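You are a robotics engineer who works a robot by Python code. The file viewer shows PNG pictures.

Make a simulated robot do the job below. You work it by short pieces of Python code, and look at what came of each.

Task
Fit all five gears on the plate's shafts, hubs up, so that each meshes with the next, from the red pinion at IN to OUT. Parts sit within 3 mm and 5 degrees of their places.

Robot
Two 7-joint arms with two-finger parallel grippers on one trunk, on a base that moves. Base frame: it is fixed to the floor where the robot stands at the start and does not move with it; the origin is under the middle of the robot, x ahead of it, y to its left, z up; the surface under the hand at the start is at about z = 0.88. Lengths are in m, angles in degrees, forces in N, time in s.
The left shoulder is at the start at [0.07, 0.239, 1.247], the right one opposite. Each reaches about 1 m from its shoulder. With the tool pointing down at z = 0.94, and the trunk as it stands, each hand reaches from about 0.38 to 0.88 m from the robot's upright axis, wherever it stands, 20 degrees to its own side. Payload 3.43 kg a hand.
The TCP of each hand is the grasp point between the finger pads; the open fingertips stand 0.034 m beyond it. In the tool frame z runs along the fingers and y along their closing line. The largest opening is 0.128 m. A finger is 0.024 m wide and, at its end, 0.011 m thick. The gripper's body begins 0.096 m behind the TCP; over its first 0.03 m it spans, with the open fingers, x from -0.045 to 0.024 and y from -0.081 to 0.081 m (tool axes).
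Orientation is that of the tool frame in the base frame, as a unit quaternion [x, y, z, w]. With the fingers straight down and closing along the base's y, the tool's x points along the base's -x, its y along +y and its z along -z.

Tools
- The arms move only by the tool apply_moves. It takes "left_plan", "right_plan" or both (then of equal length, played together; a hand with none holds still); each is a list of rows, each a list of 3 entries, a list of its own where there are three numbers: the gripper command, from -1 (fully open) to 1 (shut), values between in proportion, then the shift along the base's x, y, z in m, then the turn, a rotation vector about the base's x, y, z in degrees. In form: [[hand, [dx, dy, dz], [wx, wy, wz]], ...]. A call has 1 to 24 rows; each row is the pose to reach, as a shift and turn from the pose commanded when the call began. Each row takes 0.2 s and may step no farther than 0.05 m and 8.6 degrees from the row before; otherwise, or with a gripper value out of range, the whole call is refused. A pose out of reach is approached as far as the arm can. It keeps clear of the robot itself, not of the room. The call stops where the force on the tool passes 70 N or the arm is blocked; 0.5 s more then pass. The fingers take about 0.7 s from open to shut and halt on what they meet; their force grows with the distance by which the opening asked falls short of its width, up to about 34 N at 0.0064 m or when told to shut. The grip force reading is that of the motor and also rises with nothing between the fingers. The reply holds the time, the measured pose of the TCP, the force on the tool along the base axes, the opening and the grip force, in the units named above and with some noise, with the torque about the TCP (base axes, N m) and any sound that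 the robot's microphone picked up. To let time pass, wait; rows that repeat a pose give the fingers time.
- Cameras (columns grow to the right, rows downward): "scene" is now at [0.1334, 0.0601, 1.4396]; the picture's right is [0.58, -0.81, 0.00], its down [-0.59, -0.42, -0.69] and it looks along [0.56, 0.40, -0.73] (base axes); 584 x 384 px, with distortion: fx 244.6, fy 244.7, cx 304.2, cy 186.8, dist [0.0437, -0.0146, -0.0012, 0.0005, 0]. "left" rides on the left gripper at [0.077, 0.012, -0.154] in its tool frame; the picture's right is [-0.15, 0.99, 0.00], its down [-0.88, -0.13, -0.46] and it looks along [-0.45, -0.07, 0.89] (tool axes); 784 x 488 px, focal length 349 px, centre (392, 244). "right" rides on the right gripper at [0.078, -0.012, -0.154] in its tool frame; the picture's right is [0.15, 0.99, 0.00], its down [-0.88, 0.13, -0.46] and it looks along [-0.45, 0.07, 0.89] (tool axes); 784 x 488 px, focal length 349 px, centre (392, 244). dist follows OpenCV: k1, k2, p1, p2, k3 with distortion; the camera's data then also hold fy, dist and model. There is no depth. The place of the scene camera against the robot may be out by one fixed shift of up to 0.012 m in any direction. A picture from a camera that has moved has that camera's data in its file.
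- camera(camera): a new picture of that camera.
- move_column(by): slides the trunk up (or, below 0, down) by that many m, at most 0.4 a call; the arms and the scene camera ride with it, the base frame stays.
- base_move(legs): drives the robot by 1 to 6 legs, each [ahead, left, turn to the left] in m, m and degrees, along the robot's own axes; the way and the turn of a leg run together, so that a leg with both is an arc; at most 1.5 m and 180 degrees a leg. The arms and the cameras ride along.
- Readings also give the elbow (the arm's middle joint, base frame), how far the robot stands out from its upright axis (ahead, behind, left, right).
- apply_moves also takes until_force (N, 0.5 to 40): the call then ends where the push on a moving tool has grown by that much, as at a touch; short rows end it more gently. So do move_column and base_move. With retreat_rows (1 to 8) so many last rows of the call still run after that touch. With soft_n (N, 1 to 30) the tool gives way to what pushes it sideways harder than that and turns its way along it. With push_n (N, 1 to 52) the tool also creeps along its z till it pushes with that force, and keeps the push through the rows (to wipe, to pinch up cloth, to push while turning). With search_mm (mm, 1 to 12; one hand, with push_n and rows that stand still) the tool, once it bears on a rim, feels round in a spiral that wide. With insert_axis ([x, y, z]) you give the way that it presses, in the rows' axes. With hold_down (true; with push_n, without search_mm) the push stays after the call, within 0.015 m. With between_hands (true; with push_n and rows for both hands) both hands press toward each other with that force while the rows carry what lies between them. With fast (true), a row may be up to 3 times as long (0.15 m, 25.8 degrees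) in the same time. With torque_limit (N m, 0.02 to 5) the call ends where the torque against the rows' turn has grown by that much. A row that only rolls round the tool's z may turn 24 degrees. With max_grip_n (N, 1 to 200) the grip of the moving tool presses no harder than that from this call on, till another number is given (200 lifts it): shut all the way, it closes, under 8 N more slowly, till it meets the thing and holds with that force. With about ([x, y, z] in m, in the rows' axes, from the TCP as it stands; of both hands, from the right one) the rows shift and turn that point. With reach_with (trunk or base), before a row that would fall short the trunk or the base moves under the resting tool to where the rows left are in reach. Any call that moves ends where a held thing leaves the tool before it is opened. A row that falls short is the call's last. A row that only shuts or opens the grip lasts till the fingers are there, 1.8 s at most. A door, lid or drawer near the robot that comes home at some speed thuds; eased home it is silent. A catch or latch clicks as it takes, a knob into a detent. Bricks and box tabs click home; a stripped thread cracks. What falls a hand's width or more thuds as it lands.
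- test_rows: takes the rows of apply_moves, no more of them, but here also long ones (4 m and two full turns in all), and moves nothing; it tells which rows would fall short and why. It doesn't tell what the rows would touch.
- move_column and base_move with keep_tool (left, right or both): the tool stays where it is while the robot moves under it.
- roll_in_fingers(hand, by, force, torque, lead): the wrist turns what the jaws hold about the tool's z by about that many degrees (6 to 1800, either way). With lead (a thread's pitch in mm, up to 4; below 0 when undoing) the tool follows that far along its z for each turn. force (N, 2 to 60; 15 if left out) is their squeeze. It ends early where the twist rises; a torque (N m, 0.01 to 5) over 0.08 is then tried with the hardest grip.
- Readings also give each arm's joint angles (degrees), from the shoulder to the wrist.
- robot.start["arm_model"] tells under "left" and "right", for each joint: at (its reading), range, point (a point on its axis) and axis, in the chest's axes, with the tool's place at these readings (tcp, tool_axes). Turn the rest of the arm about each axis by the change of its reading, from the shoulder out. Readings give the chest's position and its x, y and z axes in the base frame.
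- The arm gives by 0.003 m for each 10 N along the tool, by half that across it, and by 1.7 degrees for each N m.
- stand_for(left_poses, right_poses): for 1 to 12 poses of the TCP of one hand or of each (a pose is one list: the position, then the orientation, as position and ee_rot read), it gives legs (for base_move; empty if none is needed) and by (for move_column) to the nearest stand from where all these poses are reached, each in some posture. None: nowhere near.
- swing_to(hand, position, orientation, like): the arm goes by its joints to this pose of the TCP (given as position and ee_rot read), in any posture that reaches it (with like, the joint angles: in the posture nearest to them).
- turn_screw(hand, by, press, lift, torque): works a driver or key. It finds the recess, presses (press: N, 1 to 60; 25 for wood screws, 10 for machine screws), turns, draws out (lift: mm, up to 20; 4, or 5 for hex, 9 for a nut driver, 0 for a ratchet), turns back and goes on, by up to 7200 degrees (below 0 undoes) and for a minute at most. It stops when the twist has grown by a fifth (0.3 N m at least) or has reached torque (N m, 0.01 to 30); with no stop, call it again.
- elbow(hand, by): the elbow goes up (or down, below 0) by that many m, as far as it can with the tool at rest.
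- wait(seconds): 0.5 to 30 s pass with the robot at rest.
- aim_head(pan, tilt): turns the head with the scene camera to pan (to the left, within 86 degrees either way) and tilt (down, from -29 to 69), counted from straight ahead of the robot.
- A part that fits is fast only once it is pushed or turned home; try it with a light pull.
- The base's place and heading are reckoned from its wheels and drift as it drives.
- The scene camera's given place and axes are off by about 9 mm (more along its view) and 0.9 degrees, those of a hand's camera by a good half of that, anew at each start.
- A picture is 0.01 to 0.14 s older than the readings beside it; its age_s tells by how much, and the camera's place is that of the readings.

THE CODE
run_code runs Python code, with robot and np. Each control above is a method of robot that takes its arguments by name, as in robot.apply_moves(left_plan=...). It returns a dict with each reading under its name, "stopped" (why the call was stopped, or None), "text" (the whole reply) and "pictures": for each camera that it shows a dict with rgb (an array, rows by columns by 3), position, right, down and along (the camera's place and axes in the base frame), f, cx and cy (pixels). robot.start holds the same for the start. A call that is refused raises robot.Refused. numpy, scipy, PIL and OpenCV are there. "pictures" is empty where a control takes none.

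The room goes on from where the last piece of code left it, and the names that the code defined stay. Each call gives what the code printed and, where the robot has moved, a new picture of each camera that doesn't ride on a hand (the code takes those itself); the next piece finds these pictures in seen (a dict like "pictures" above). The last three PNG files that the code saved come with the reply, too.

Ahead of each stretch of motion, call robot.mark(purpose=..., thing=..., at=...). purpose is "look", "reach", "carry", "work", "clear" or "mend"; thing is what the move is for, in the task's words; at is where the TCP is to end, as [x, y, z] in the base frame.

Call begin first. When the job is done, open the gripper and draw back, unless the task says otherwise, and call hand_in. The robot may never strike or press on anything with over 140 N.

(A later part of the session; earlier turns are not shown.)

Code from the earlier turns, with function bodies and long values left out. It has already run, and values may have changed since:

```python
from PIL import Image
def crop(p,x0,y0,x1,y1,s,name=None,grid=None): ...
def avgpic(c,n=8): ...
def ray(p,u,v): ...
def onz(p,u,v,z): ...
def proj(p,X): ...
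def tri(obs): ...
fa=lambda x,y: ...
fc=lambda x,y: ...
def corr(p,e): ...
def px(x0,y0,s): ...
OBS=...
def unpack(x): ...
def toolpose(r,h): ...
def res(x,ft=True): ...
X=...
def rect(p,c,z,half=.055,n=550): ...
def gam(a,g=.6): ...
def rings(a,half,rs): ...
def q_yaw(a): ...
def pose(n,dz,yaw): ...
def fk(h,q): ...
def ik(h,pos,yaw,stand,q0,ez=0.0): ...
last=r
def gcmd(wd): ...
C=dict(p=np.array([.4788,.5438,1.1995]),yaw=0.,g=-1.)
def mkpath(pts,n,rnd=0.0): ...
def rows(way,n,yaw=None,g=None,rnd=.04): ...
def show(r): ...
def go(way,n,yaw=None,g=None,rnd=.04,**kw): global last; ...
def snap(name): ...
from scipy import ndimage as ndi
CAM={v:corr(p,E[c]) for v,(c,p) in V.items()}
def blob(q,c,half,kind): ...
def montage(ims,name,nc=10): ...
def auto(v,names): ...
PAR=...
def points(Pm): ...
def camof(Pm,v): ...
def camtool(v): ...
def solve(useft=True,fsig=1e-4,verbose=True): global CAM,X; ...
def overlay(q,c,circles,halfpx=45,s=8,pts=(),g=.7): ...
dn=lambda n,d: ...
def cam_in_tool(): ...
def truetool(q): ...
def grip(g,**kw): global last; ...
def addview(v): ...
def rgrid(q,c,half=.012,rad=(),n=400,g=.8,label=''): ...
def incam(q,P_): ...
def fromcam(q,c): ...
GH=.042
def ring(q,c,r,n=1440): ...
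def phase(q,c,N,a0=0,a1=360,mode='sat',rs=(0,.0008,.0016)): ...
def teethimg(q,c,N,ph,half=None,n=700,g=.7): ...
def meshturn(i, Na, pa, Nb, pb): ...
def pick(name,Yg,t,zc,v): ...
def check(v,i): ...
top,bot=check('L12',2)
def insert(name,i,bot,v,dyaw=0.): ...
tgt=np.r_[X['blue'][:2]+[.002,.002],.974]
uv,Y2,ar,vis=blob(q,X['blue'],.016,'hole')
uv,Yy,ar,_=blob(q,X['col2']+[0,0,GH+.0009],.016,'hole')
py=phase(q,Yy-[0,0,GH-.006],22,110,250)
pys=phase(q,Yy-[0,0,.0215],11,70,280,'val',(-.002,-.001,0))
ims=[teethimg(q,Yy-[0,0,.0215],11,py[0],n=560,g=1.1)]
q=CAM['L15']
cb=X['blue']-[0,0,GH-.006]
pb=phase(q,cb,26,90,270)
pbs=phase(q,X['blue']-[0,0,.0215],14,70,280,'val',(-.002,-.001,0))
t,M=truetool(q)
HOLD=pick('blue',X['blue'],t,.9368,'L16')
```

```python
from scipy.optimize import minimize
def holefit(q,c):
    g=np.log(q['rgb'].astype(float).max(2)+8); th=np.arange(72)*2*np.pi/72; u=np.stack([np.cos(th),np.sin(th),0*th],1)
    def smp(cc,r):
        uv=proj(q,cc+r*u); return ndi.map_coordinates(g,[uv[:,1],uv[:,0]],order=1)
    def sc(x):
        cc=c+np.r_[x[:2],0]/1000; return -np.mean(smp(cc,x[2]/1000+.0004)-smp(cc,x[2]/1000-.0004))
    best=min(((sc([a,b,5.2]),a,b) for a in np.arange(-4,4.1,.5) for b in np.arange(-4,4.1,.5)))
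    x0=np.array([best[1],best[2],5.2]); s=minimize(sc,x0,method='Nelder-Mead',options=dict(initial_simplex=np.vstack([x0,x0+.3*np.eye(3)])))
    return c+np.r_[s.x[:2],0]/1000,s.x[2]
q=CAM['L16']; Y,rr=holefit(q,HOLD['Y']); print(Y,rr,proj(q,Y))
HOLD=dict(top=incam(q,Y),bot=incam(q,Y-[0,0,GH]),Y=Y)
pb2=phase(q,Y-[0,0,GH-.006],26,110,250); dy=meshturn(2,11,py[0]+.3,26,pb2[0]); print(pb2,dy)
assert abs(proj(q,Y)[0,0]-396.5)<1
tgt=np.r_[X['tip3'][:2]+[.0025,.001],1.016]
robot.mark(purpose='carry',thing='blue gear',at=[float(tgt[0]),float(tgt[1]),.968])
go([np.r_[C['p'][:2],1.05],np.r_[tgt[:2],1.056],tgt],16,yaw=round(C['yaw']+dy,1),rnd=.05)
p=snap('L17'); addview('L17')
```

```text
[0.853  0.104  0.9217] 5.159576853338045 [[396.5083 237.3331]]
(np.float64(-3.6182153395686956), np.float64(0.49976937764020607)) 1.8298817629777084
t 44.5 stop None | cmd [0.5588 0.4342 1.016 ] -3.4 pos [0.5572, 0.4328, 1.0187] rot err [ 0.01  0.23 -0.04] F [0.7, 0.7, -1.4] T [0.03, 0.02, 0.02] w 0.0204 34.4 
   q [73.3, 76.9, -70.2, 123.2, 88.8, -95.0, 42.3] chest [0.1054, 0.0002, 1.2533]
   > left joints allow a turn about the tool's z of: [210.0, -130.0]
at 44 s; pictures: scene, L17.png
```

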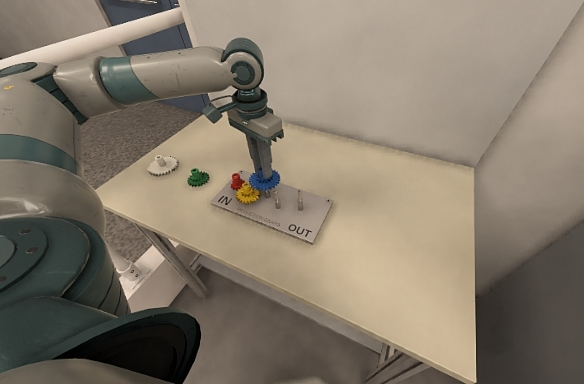

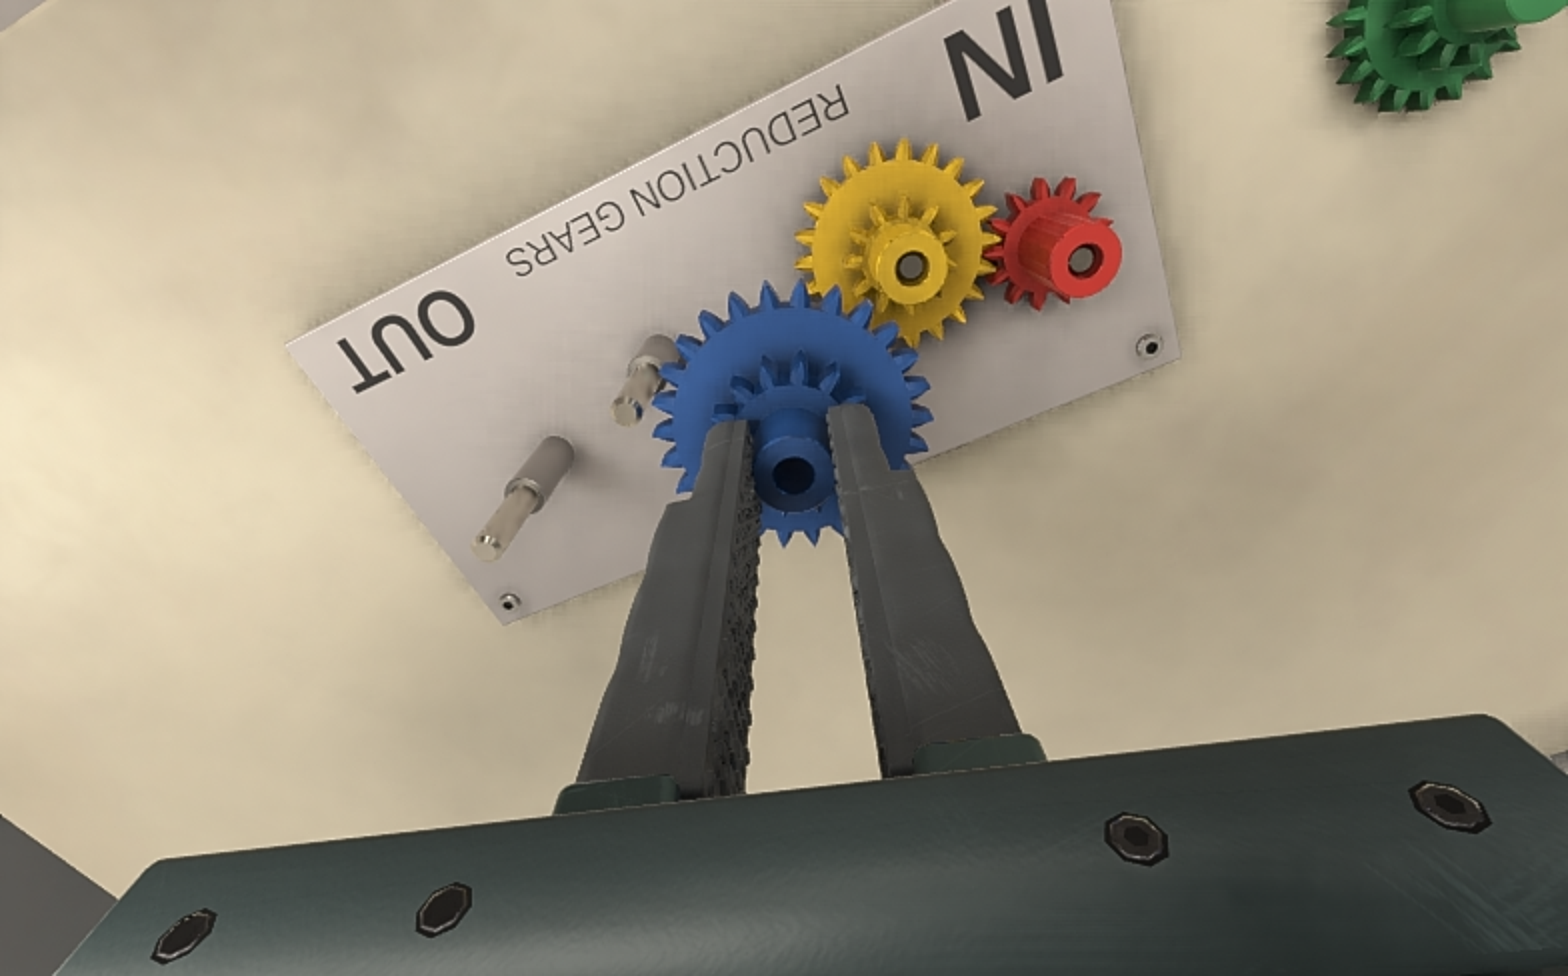

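```python
_points=points
def points(Pm):
    X=_points(Pm)
    for i in range(1,6): X['hub%d'%i]=X['col%d'%i]+[0,0,Pm['hh'][0]]
    return X
PAR['hh']=np.array([.0429]); X=points(PAR)
def hubs(v,idx):
    for i in idx:
        Y,rr=holefit(CAM[v],X['hub%d'%i]); OBS.setdefault(v,{})['hub%d'%i]=proj(CAM[v],Y)[0]; print(v,'hub',i,((Y-X['hub%d'%i])*1000)[:2],rr)
hubs('L9',[1]);hubs('L12',[1]);hubs('L14',[1,2]);hubs('L17',[1,2])
auto('L17',list('NOUT')); solve()
def check(v,i):
    q=CAM[v]; top=fromcam(q,HOLD['top']); bot=fromcam(q,HOLD['bot']); Y,rr=holefit(q,top)
    print('top',top,'bot',bot,'slip',(Y-top)*1000,'to shaft',(X['tip%d'%i]-bot)*1000,'to seat',X['col%d'%i][2]-bot[2])
    return top,bot
top,bot=check('L17',3); q=CAM['L17']
py=phase(q,X['hub2']-[0,0,GH-.006],22,110,280); pb=phase(q,bot+[0,0,.006],26,175,255); print(py,pb,meshturn(2,11,py[0],26,pb[0]))
montage([teethimg(q,X['hub2']-[0,0,.0215],11,py[0],n=400,g=1.1),teethimg(q,bot+[0,0,.006],26,pb[0],n=400),rgrid(q,X['tip4'],.01,[.0048]),rgrid(q,X['tip5'],.01,[.0048])],'a.png',4)
```

```text
L9 hub 1 [ 0.0708 -0.0905] 5.186759701839705
L12 hub 1 [-0.0638 -0.2293] 5.125508657455282
L14 hub 1 [-0.1118 -0.2081] 5.189287963914703
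L14 hub 2 [-0.0228 -0.0497] 5.158297900261934
L17 hub 1 [ 0.2668 -0.9574] 5.120016317846284
L17 hub 2 [ 0.4076 -0.5529] 5.092196718731642
L17 N [493.6  32.3] [ 0.3 -0.5] 345
L17 O [222.6 159.1] [-0.   0.3] 193
L17 U [198.4 170. ] [0.  0.4] 172
L17 T [180.9 184.3] [-0.1  0.4] 118
cost 59.480952408827505 288
Eleft [-0.003  -0.0053  0.0104  0.002   0.0003  0.0084] +- [0.4 1.  1.8 2.  1.4 1.8]
odo [ 0.0001 -0.0003  0.0001] +- [1.  1.  1.4]
z [0.8938 0.895  0.8989 0.0116 0.0363 0.9216] +- [2.  2.1 2.1 0.1 0.2 2. ]
ft [0.0113 0.0326] +- [0.3 1.9]
fs [ 0. -0.  0.] +- [0.1 0.1 0.1]
s1 [0.5323 0.5296] +- [0.6 0.5]
s2 [0.5235 0.478 ] +- [0.6 0.5]
s3 [0.5564 0.4331] +- [0.6 0.5]
s4 [0.5441 0.3836] +- [0.6 0.5]
s5 [0.5755 0.3292] +- [0.6 0.6]
red [0.3866 0.495 ] +- [0.6 0.5]
green [0.486  0.6666] +- [0.7 0.6]
white [0.4568 0.8122] +- [0.9 0.9]
yellow [0.5951 0.0936] +- [0.9 0.8]
blue [0.8532 0.1034] +- [1.2 1. ]
vL0 [ 0.0003 -0.0002  0.0013 -0.0005  0.0006 -0.0006] +- [0.8 0.8 0.7 1.7 1.3 1.4]
vL1 [ 0.0006 -0.     -0.0005 -0.0008 -0.001   0.0009] +- [0.6 0.7 0.6 1.7 1.2 0.9]
vL2 [-0.0013  0.0002  0.0008  0.0025  0.0005  0.0012] +- [0.5 0.6 0.4 1.9 1.1 0.9]
vL4 [0.0003 0.0005 0.0014 0.     0.0007 0.0008] +- [0.7 0.6 0.4 1.9 1.7 1. ]
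vL6 [ 0.0001 -0.0001  0.      0.0001 -0.     -0.    ] +- [0.5 0.6 0.4 2.  1.2 1. ]
vL7 [ 0.0009 -0.0004 -0.0007 -0.0001  0.0013 -0.001 ] +- [0.4 0.5 0.4 1.8 1.1 0.9]
vL8 [-0.0009 -0.0002 -0.001   0.0004 -0.0009 -0.0002] +- [0.4 0.5 0.4 2.  1.1 0.9]
vL9 [ 0.0001 -0.0002  0.0005  0.0001  0.0002  0.0002] +- [0.4 0.5 0.4 1.9 1.1 0.9]
vL10 [-0.0009 -0.0003 -0.001  -0.     -0.0002  0.0005] +- [0.8 0.7 0.7 2.1 2.1 1.2]
vL11 [ 0.  0.  0. -0.  0.  0.] +- [1.  1.  1.  2.3 2.3 2.3]
vL12 [ 0.0008  0.0002 -0.0004 -0.0004 -0.0005  0.0009] +- [0.5 0.5 0.4 1.9 1.2 0.9]
vL13 [-0.  0.  0. -0. -0.  0.] +- [1.  1.  1.  2.3 2.3 2.3]
vL14 [-0.0006  0.0004 -0.0001 -0.0002 -0.0003 -0.0008] +- [0.5 0.5 0.4 1.9 1.5 1. ]
vL15 [ 0.0002  0.0001  0.     -0.0001  0.0002  0.    ] +- [0.9 0.9 1.  2.2 2.2 2.3]
vL16 [ 0.  0. -0.  0.  0.  0.] +- [1.  1.  1.  2.3 2.3 2.3]
vL17 [ 0.0003 -0.     -0.001  -0.0007 -0.0001 -0.0011] +- [0.6 0.5 0.4 1.9 1.6 1.1]
dist [0.0524 0.0556 0.051  0.0628]
top [0.5561 0.4335 1.0016] bot [0.5559 0.4335 0.9596] slip [ 0.0284 -0.0304  0.    ] to shaft [  0.4851  -0.3872 -12.8113] to seat -0.04906834778413727
(np.float64(3.672923016211348), np.float64(0.6711191813417092)) (np.float64(-1.5779992208563673), np.float64(0.6007988834261196)) -0.29005616154415964
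at 44 s; pictures: a.png
```

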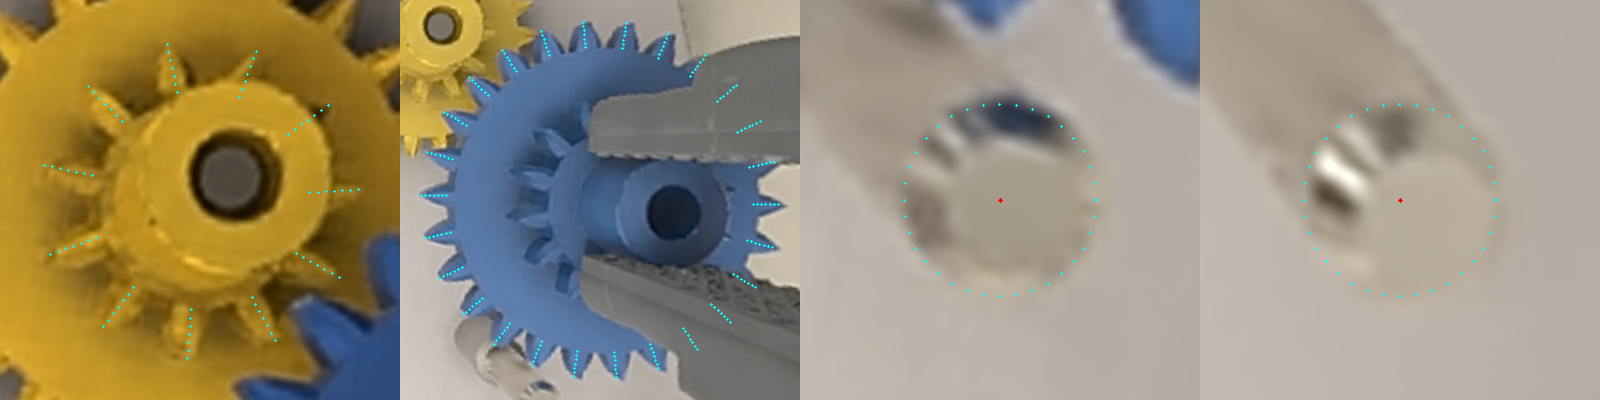

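```python
r=insert('blue',3,bot,'L18')
```

```text
t 47.6 stop stopped in row 11 (left hand): the force on the tool changed by as much as was asked; the commanded pose now lies on the row's line, as far along as the tool got | cmd [0.5595 0.4338 0.9628] -3.4 pos [0.559, 0.4323, 0.9705] rot err [-0.11  0.23  0.08] F [0.3, 1.5, -0.2] T [0.01, 0.05, 0.0] w 0.0202 33.9 
   q [68.0, 76.6, -72.4, 122.6, 83.8, -89.5, 42.0] chest [0.1052, 0.0004, 1.2531]
   > left joints allow a turn about the tool's z of: [210.0, -130.0]
   > stopped in row 11 (left hand): the force on the tool changed by as much as was asked; the commanded pose now lies on the row's line, as far along as the tool got
travel 0.04819999999999991 expected 0.04816834778413748
at 48 s; pictures: scene, L18.png
```

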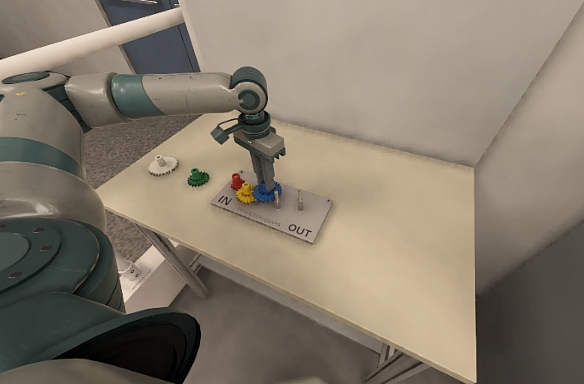

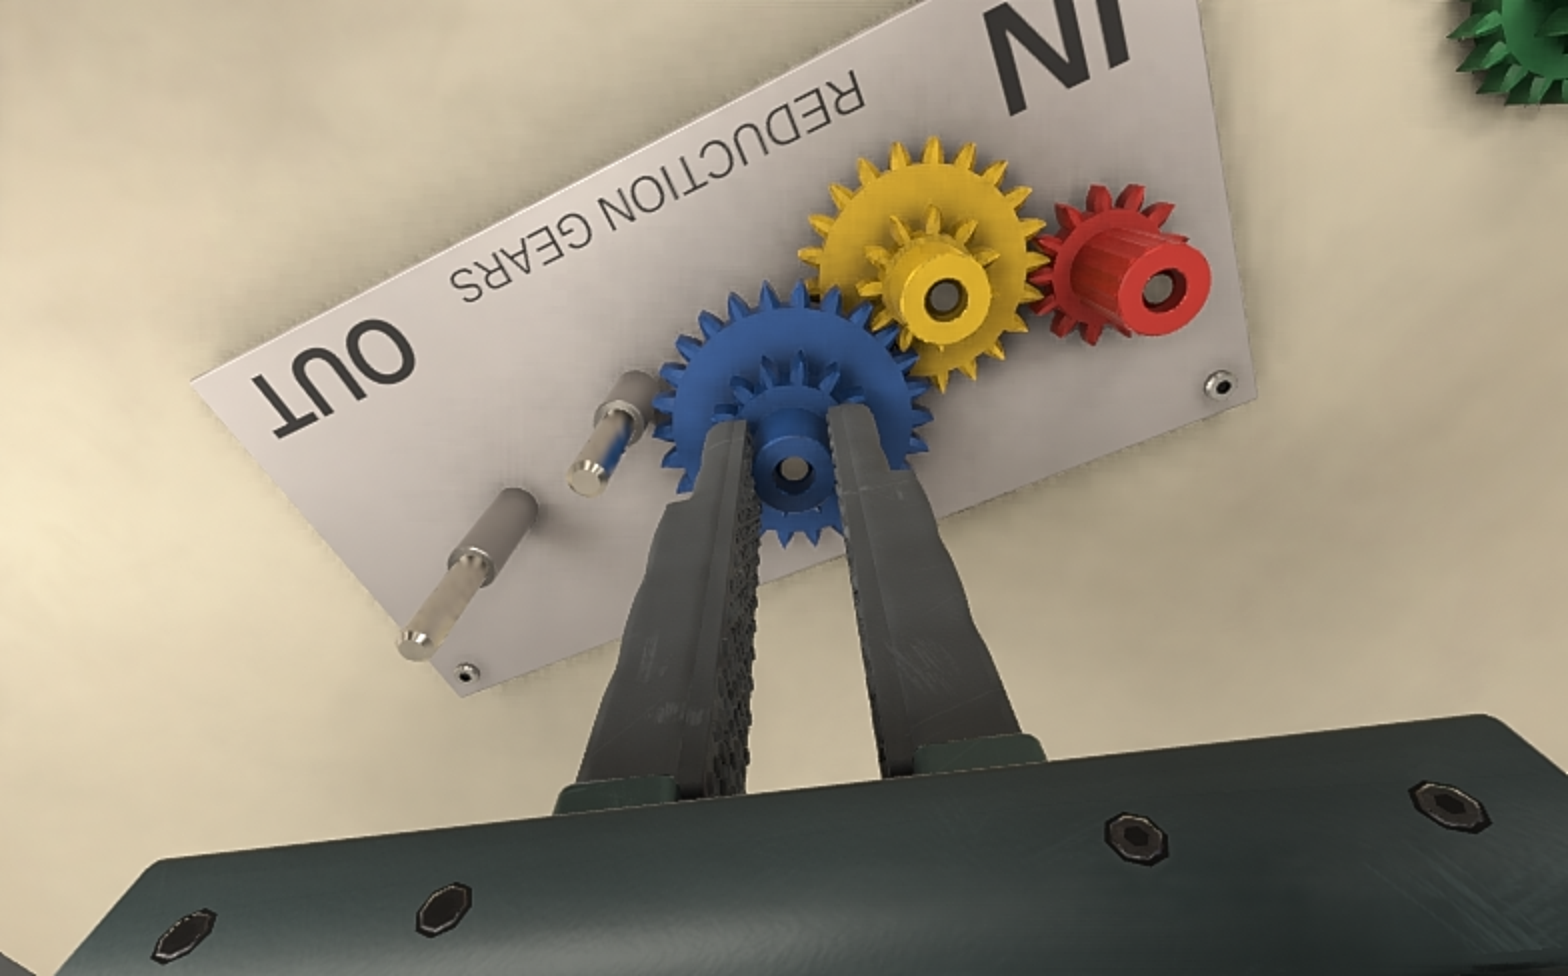

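```python
robot.mark(purpose='clear',thing='blue gear',at=[float(v) for v in C['p']])
grip(gcmd(.042)); p=snap('L19'); addview('L19')
sq=[('tip3',.07),('green',.09),('green',.016),('green',.12),('tip4',.08),('tip4',.02),('tip4',.08),('white',.09),('white',.016),('white',.12),('tip5',.08),('tip5',.02)]
tx=robot.test_rows(left_plan=[[0,list(X[n]+[0,0,dz]-C['p']),[0,0,0]] for n,dz in sq])['text']; print(tx)
if tx.startswith('every'):
    tgt=np.r_[X['green'][:2]+[.002,.001],.974]
    robot.mark(purpose='reach',thing='green gear',at=[float(tgt[0]),float(tgt[1]),.938])
    r=go([np.r_[C['p'][:2],1.02],np.r_[tgt[:2],1.01],tgt],12,g=gcmd(.05),rnd=.032)
    p=snap('L20'); addview('L20')
    q=CAM['L20']; Y2,rr=holefit(q,X['green']); t,M=truetool(q); print(Y2,rr,t,M.T@(Y2-t))
```

```text
t 48.2 stop None | cmd [0.5595 0.4338 0.9674] -3.4 pos [0.5595, 0.4319, 0.9704] rot err [-0.1   0.35  0.08] F [-0.5, 0.2, 0.7] T [-0.02, 0.01, -0.03] w 0.0425 0.1 
   q [68.0, 76.6, -72.4, 122.6, 83.8, -89.5, 42.0] chest [0.1055, 0.0001, 1.2533]
   > left_mean force: [-0.12, 0.56, 0.43]
   > right_mean force: [0.07, 0.08, 0.08]
   > left joints allow a turn about the tool's z of: [210.0, -130.0]
every row is in reach
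t 51.2 stop None | cmd [0.488  0.6676 0.974 ] -3.4 pos [0.4868, 0.6672, 0.9773] rot err [-0.22  0.24  0.08] F [0.0, -0.6, -0.3] T [0.01, 0.02, 0.02] w 0.0485 0.1 
   q [62.3, 97.8, -72.8, 103.2, 91.4, -79.4, 2.5] chest [0.1052, 0.0001, 1.2547]
   > left joints allow a turn about the tool's z of: [170.0, -170.0]
[0.4856 0.6666 0.9216] 5.155678461544259 [0.485  0.667  0.9755] [-0.0009 -0.0001  0.0539]
at 51 s; pictures: scene, L19.png, L20.png
```

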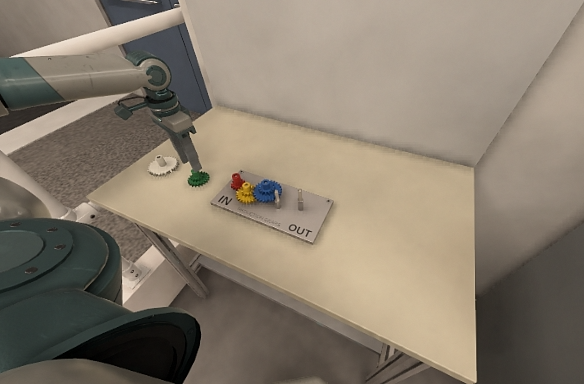

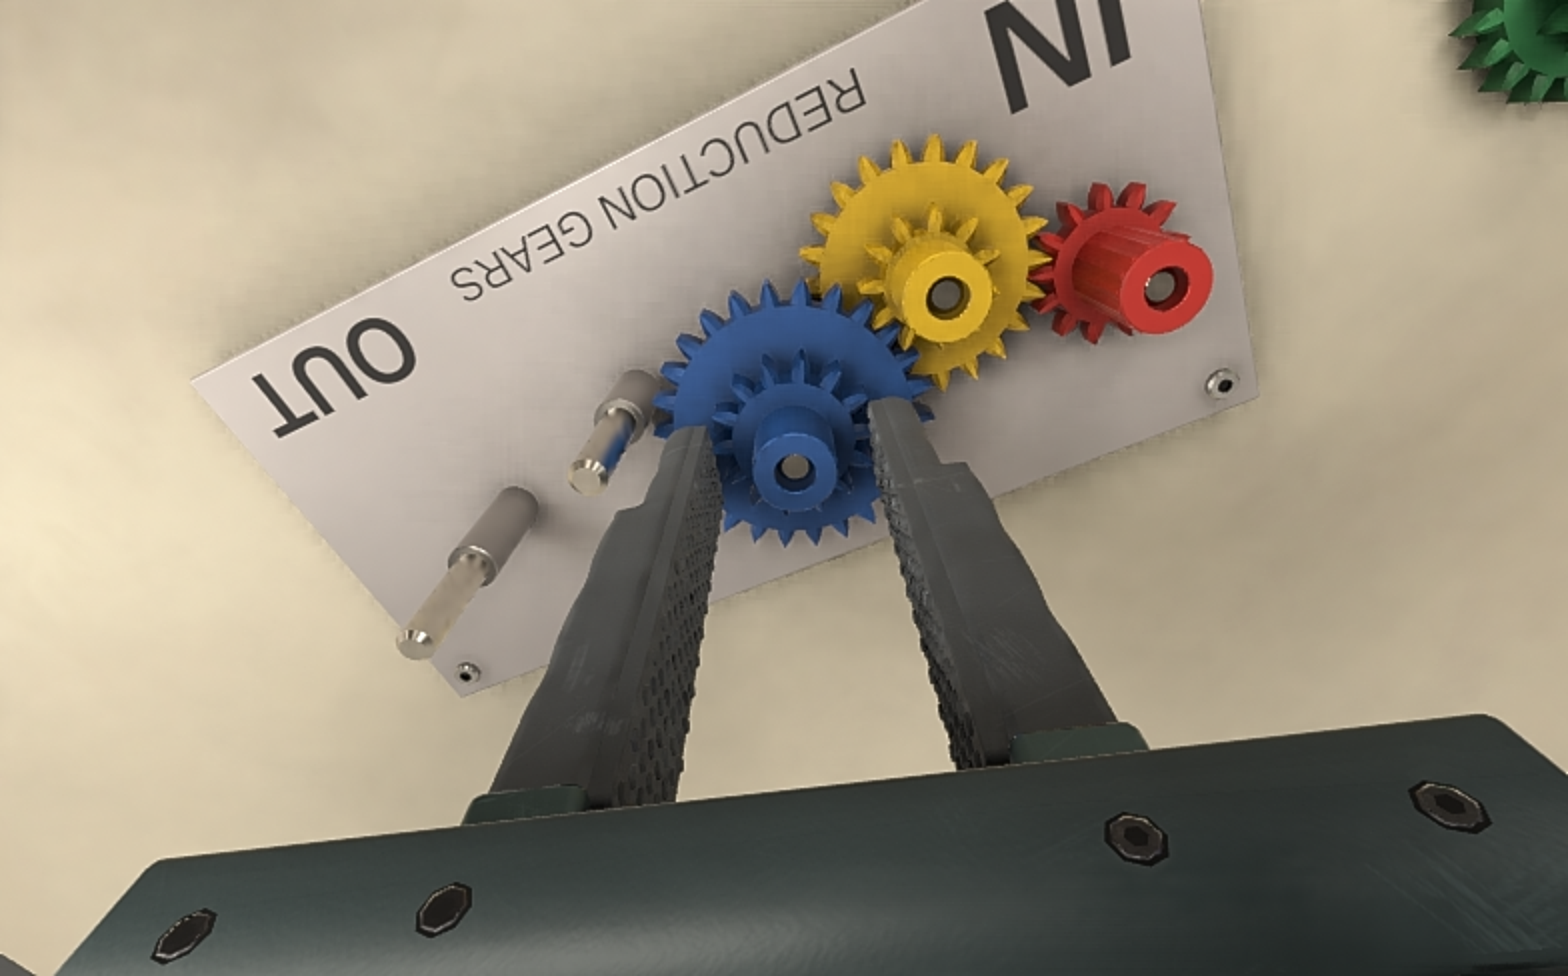

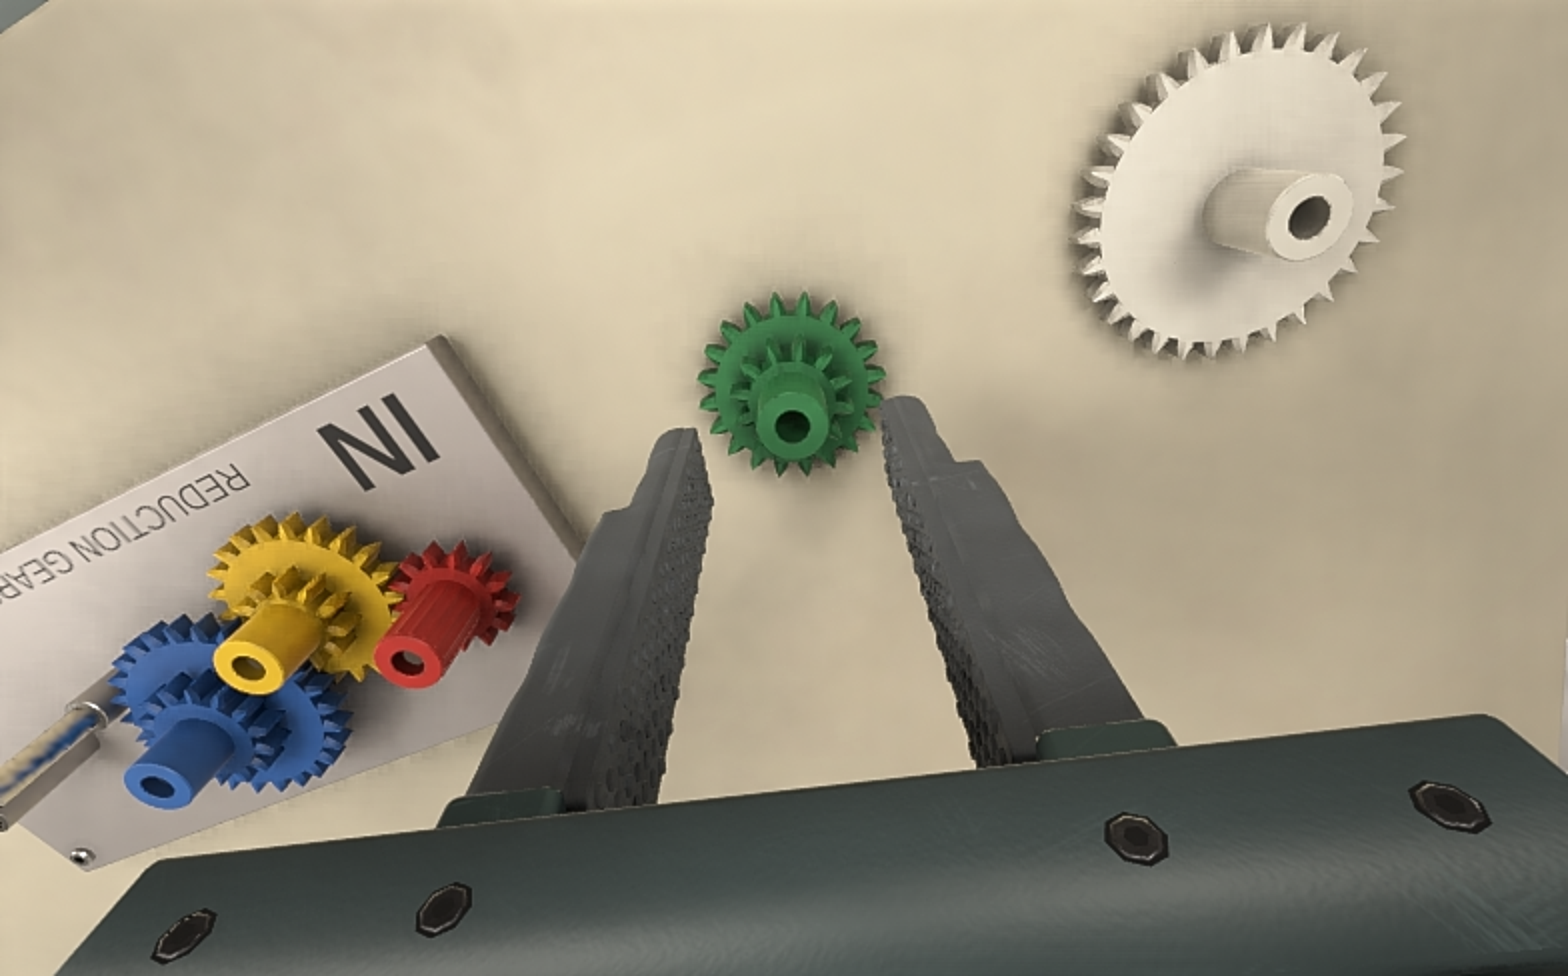

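```python
auto('L19',list('OUT')); hubs('L19',[1,2,3]); auto('L20',['green','white','I','N']); hubs('L20',[1,2,3]); solve(verbose=False); print(PAR['z'],PAR['hh'])
q=CAM['L19']; pb=phase(q,X['hub3']-[0,0,GH-.006],26,175,245); pbs=pb[0]+5*360/182; print(pb,pbs,phase(q,X['hub3']-[0,0,.0215],14,90,260,'val',(-.002,-.001,0)))
ims=[teethimg(q,X['hub3']-[0,0,.0215],14,pbs,n=560)]
q=CAM['L20']; cg=X['green']-[0,0,GH-.006]; pg=phase(q,cg,20,90,400); pgs=phase(q,X['green']-[0,0,.0215],12,70,280,'val',(-.002,-.001,0)); print(pg,pgs)
ims+=[teethimg(q,cg,20,pg[0],n=560),teethimg(q,X['green']-[0,0,.0215],12,pgs[0],n=560)]
t,M=truetool(q); print(t)
def pick(name,Yg,t,zc,v):
    tgt=np.r_[C['p'][:2]+(Yg-t)[:2]*.85,zc]
    robot.mark(purpose='reach',thing=name+' gear',at=[float(a) for a in tgt])
    r=go([tgt],4,until_force=6)
    p=snap(v+'a'); q=corr(p,PAR['Eleft']); uv,Y,ar,vis=blob(q,Yg,.016,'hole'); t,M=truetool(q); d=M.T@(Y-t); print(uv,Y,ar,d)
    if r['stopped'] is None and abs(d[0])<.003 and abs(d[1])<.004 and 70<ar<100:
        grip(1.); p=snap(v); addview(v)
        return hold(v,Yg)
def hold(v,Yg):
    q=CAM[v]; Y,rr=holefit(q,Yg); t,M=truetool(q); d=M.T@(Y-t); print(proj(q,Y),Y,rr,d)
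    return dict(top=incam(q,Y),bot=incam(q,Y-[0,0,GH]),Y=Y)
HOLD=pick('green',X['green'],t,.936,'L21')
if HOLD:
    pg2=phase(CAM['L21'],HOLD['Y']-[0,0,GH-.006],20,110,250); dy=meshturn(3,14,pbs,20,pg2[0]); print(pg2,dy)
montage(ims,'a.png',3)
```

```text
L19 O [190.1 175.3] [-0.5 -1.6] 198
L19 U [161.8 187.9] [-0.5 -1.5] 175
L19 T [141.7 204.6] [-0.6 -1.6] 120
L19 hub 1 [-0.2293 -1.8176] 5.1354874741551235
L19 hub 2 [-0.1367 -1.7502] 5.127561960477929
L19 hub 3 [-0.535  -1.5236] 5.2029209639619864
L20 green [395.8 213. ] [-0.3 -0. ] 88
L20 white [654.2 108.6] [-0.2 -0.2] 87
L20 I [205.2 214. ] [-0.6 -0.3] 136
L20 N [182.9 224.4] [-0.6 -0.3] 346
L20 hub 1 [-0.3811 -0.3398] 5.021460960854068
L20 hub 2 [-0.5569 -0.3071] 5.055929830336932
L20 hub 3 [-0.5962 -0.5253] 5.044466268533229
[0.8938 0.8949 0.8989 0.0116 0.0363 0.9215] [0.0426]
(np.float64(-1.4022798060008934), np.float64(0.5970054814406308)) 8.487830084108998 (np.float64(9.33976365019132), np.float64(0.5873626373358558))
(np.float64(-1.5752354960607255), np.float64(0.5933030003308456)) (np.float64(11.019080518402767), np.float64(0.5978681599611685))
[0.4853 0.667  0.9754]
t 53.2 stop None | cmd [0.4885 0.6673 0.936 ] -3.4 pos [0.4883, 0.6673, 0.9375] rot err [-0.22  0.24  0.08] F [0.8, 0.0, -0.2] T [0.01, -0.02, 0.02] w 0.0485 0.0 
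   q [59.6, 96.6, -75.6, 102.2, 90.1, -74.0, 2.8] chest [0.1054, 0.0002, 1.2547]
   > left joints allow a turn about the tool's z of: [170.0, -170.0]
[396.2348 236.0831] [0.485  0.667  0.9215] 84.80000000000001 [ 0.0019 -0.      0.016 ]
t 53.7 stop None | cmd [0.4885 0.6673 0.936 ] -3.4 pos [0.4883, 0.6676, 0.9372] rot err [-0.11  0.12  0.08] F [-0.3, 0.2, 0.3] T [0.06, 0.01, 0.0] w 0.0208 34.2 
   q [59.6, 96.6, -75.6, 102.2, 90.0, -73.8, 2.8] chest [0.1052, 0.0001, 1.2547]
   > left_mean force: [0.13, 0.04, 0.58]
   > right_mean force: [0.23, 0.12, -0.12]
   > left joints allow a turn about the tool's z of: [170.0, -170.0]
[[396.2212 236.2601]] [0.4864 0.667  0.9215] 5.150393309706271 [ 0.0005 -0.0002  0.0187]
(np.float64(-1.8076557972528313), np.float64(0.6164179515680701)) 8.283182991486479
at 54 s; pictures: scene, L21a.png, L21.png, a.png
```

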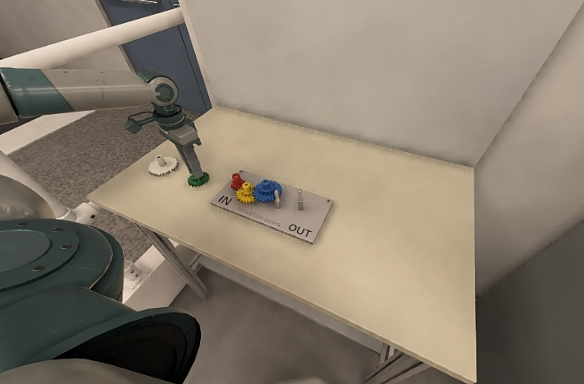

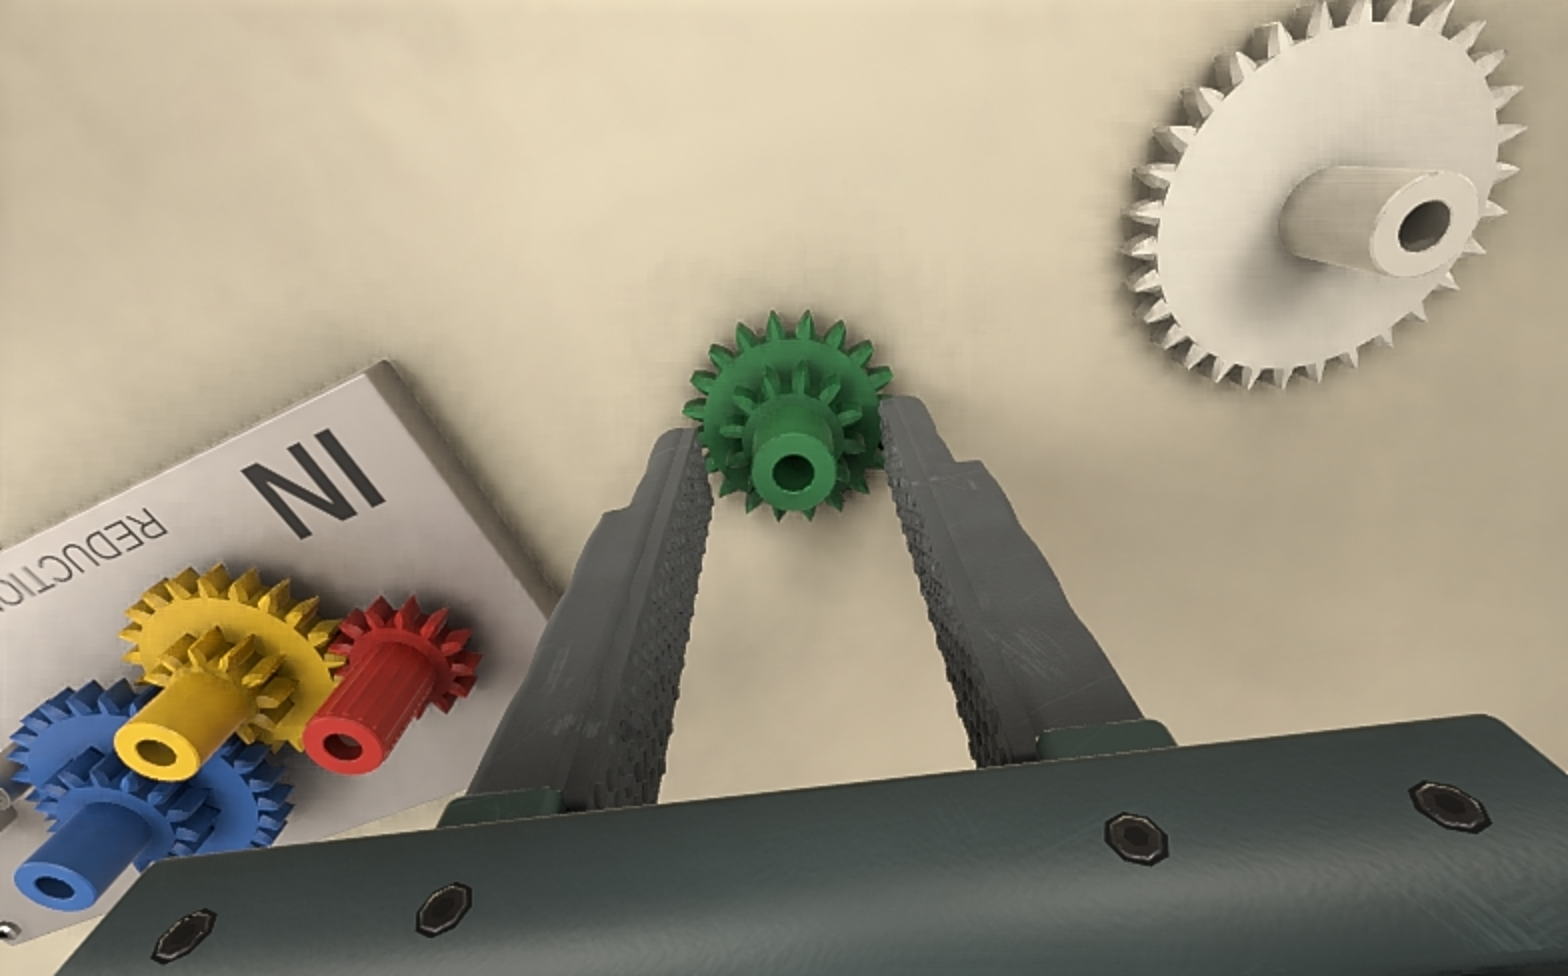

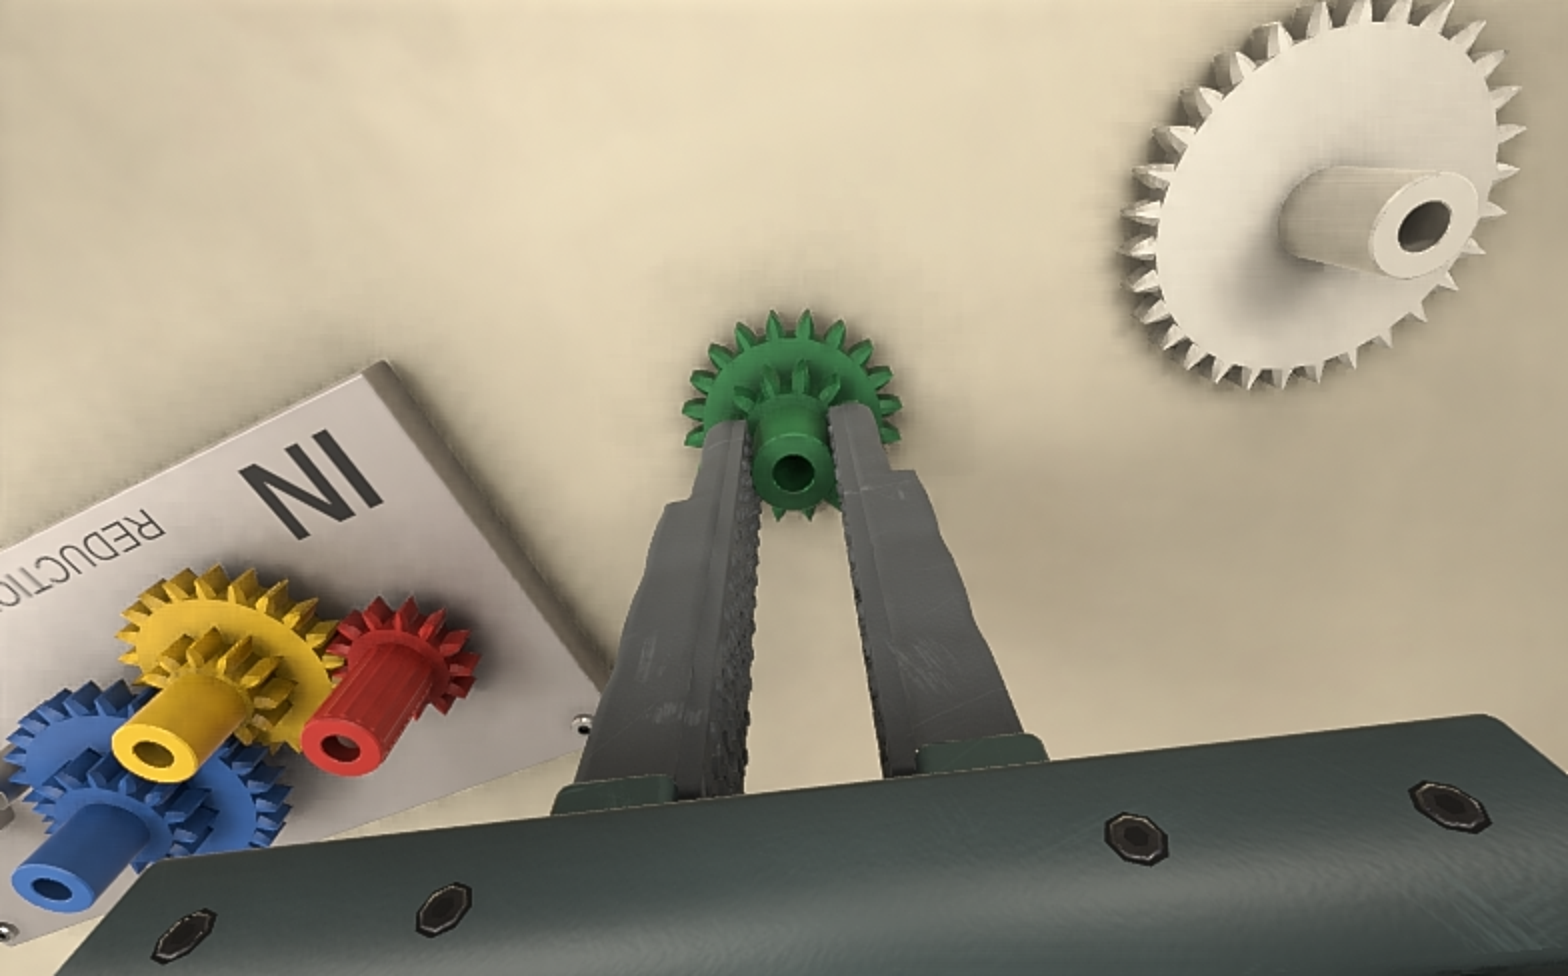

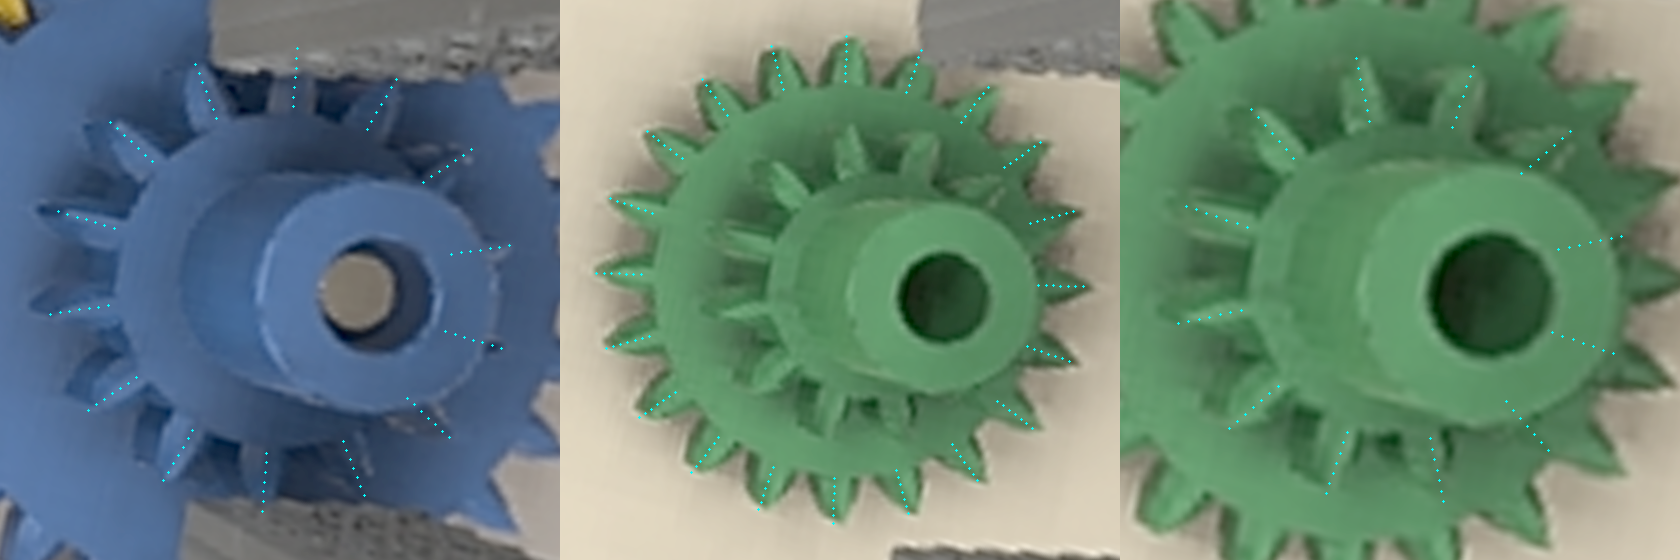

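```python
auto('L21',['white','I','N']); hubs('L21',[1,2,3]); solve(verbose=False); HOLD=hold('L21',X['green'])
pg2=phase(CAM['L21'],HOLD['Y']-[0,0,GH-.006],20,110,250); dy=meshturn(3,14,pbs,20,pg2[0]); print(pg2,dy)
tgt=np.r_[X['tip4'][:2]+[.0025,.001],1.027]
robot.mark(purpose='carry',thing='green gear',at=[float(tgt[0]),float(tgt[1]),.979])
go([np.r_[C['p'][:2],1.046],np.r_[tgt[:2],1.05],tgt],14,yaw=round(C['yaw']+dy,1),rnd=.05)
p=snap('L22'); addview('L22')
```

```text
L21 white [711.5 113. ] [0.2 1.2] 87
L21 I [173.9 234.5] [ 0.4 -1.4] 140
L21 N [148.5 246.4] [ 0.5 -1.6] 357
L21 hub 1 [ 1.4884 -1.8644] 5.073957074916804
L21 hub 2 [ 1.3943 -2.6382] 5.120500628348033
L21 hub 3 [ 1.9131 -3.5582] 5.059888128031478
[[396.2197 236.2553]] [0.4858 0.6671 0.9216] 5.102147916696513 [ 0.0012 -0.0001  0.0172]
(np.float64(-1.8699455310934816), np.float64(0.5946750996864861)) 8.350630596829228
t 57.0 stop None | cmd [0.5466 0.3844 1.027 ] 5.0 pos [0.5445, 0.3838, 1.0292] rot err [-0.11 -0.   -0.3 ] F [-0.3, -0.4, -0.8] T [0.0, -0.04, 0.0] w 0.0208 34.4 
   q [72.6, 72.8, -67.2, 129.2, 89.9, -97.7, 60.2] chest [0.1065, 0.0013, 1.2545]
   > left joints allow a turn about the tool's z of: [230.0, -110.0]
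at 57 s; pictures: scene, L22.png
```

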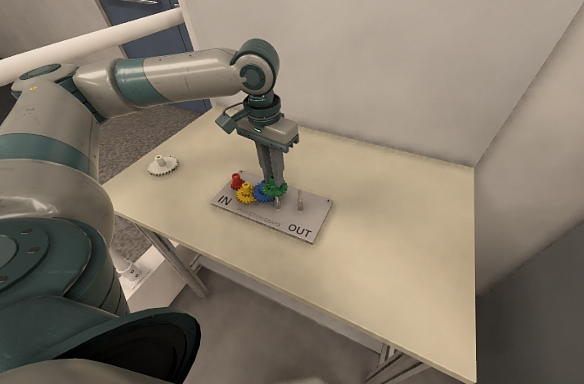

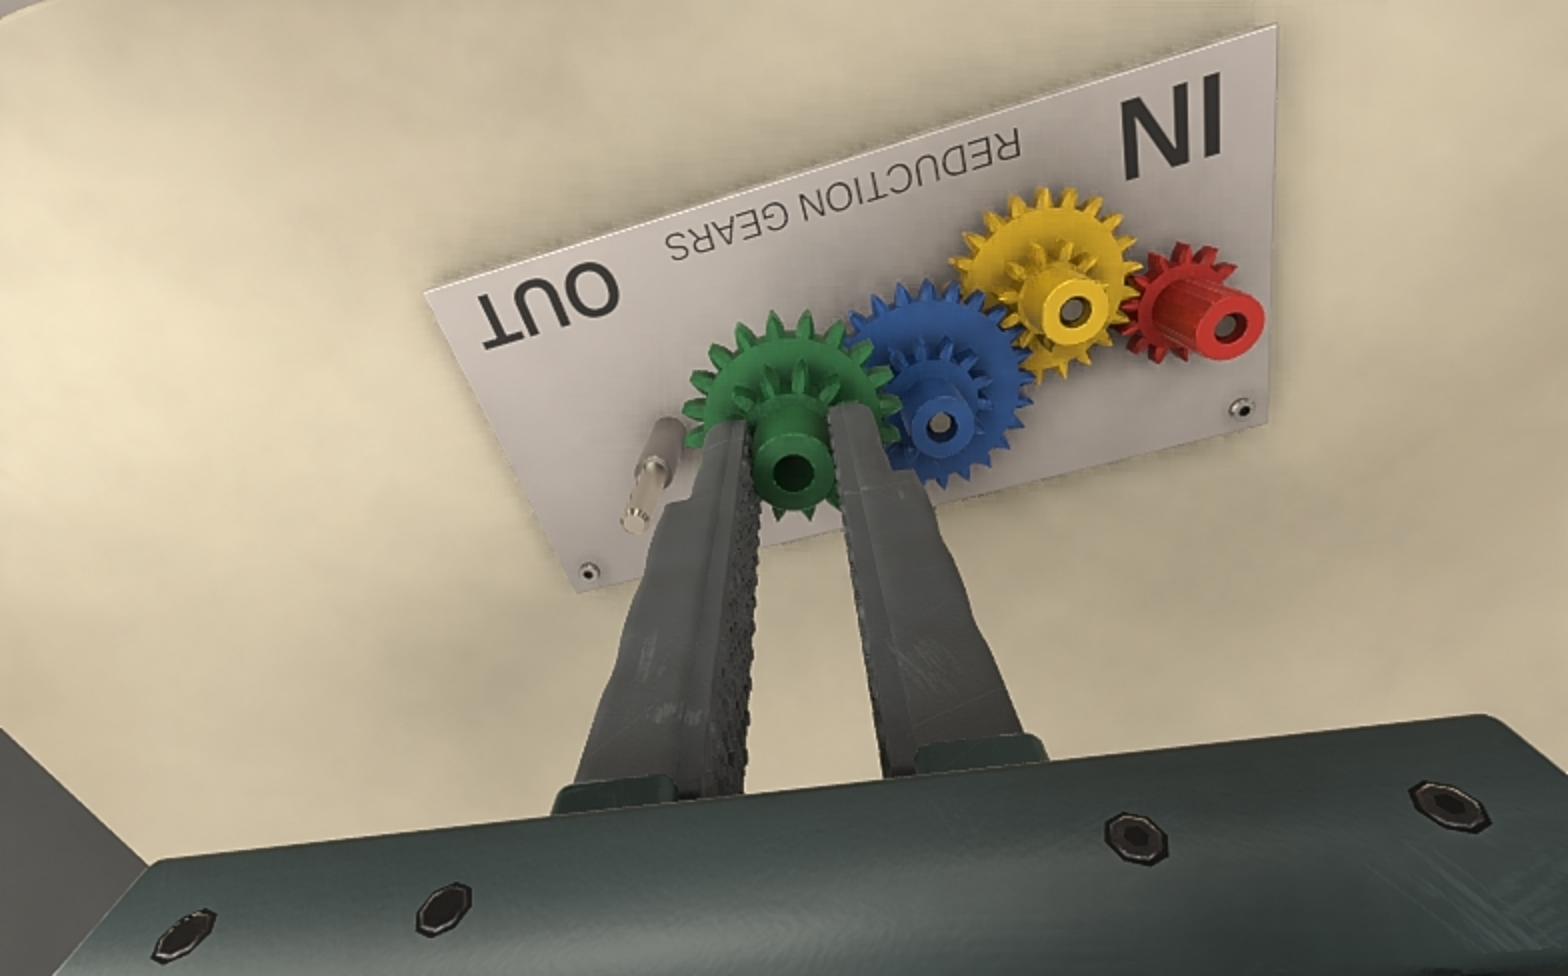

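```python
auto('L22',list('INOUT')); hubs('L22',[1,2,3]); solve(verbose=False); HOLD=hold('L21',X['green'])
top,bot=check('L22',4); q=CAM['L22']
pbs2=phase(q,X['hub3']-[0,0,.0215],14,90,240,'val',(-.002,-.001,0)); pg=phase(q,bot+[0,0,.006],20,150,250); dy=meshturn(3,14,pbs,20,pg[0]); print(pbs,pbs2,pg,dy)
print({n:(proj(q,X[n])[0]-uv).round(2) for n,uv in OBS['L22'].items()})
if np.linalg.norm((X['tip4']-bot)[:2])<.003 and abs(dy)<1.5 and abs(pbs2[0]-pbs)<3:
    r=insert('green',4,bot,'L23')
```

```text
L22 I [605.5  57.5] [0.2 1.8] 139
L22 N [577.3  66. ] [0.2 1.7] 348
L22 O [295.6 144.7] [0.2 1.6] 195
L22 U [269.1 151.7] [0.2 1.7] 172
L22 T [248.1 163.1] [0.1 1.7] 118
L22 hub 1 [0.5426 1.4076] 5.0943628149505695
L22 hub 2 [0.4031 1.1782] 5.138422502239768
L22 hub 3 [0.4016 1.2014] 5.232718828850505
[[396.2181 236.2572]] [0.4858 0.6672 0.9216] 5.100361924736577 [ 0.0012 -0.0001  0.0172]
top [0.5417 0.3834 1.0118] bot [0.5419 0.3833 0.9698] slip [0.0191 0.0436 0.    ] to shaft [  2.2539   0.2251 -11.4197] to seat -0.04768038003537589
8.487830084108998 (np.float64(9.077688452386695), np.float64(0.5328276445746701)) (np.float64(6.179421827889077), np.float64(0.6256493833839639)) 0.26333188454202094
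{'I': array([-0.06,  0.05]), 'N': array([-0.01,  0.03]), 'O': array([-0.  , -0.01]), 'U': array([-0.09, -0.04]), 'T': array([0.03, 0.05]), 'hub1': array([ 0.19, -0.21]), 'hub2': array([ 0.28, -0.1 ]), 'hub3': array([ 0.09, -0.12])}
t 60.1 stop stopped in row 11 (left hand): the force on the tool changed by as much as was asked; the commanded pose now lies on the row's line, as far along as the tool got | cmd [0.549  0.3847 0.9752] 5.0 pos [0.5465, 0.3828, 0.9817] rot err [ 0.09  0.46 -0.07] F [-1.2, 2.4, 0.9] T [0.06, 0.02, 0.01] w 0.0208 33.6 
   q [67.4, 72.2, -69.5, 128.3, 84.1, -93.6, 59.6] chest [0.1062, 0.0013, 1.2544]
   > left joints allow a turn about the tool's z of: [230.0, -110.0]
   > stopped in row 11 (left hand): the force on the tool changed by as much as was asked; the commanded pose now lies on the row's line, as far along as the tool got
travel 0.047499999999999876 expected 0.04678038003537599
at 60 s; pictures: scene, L23.png
```

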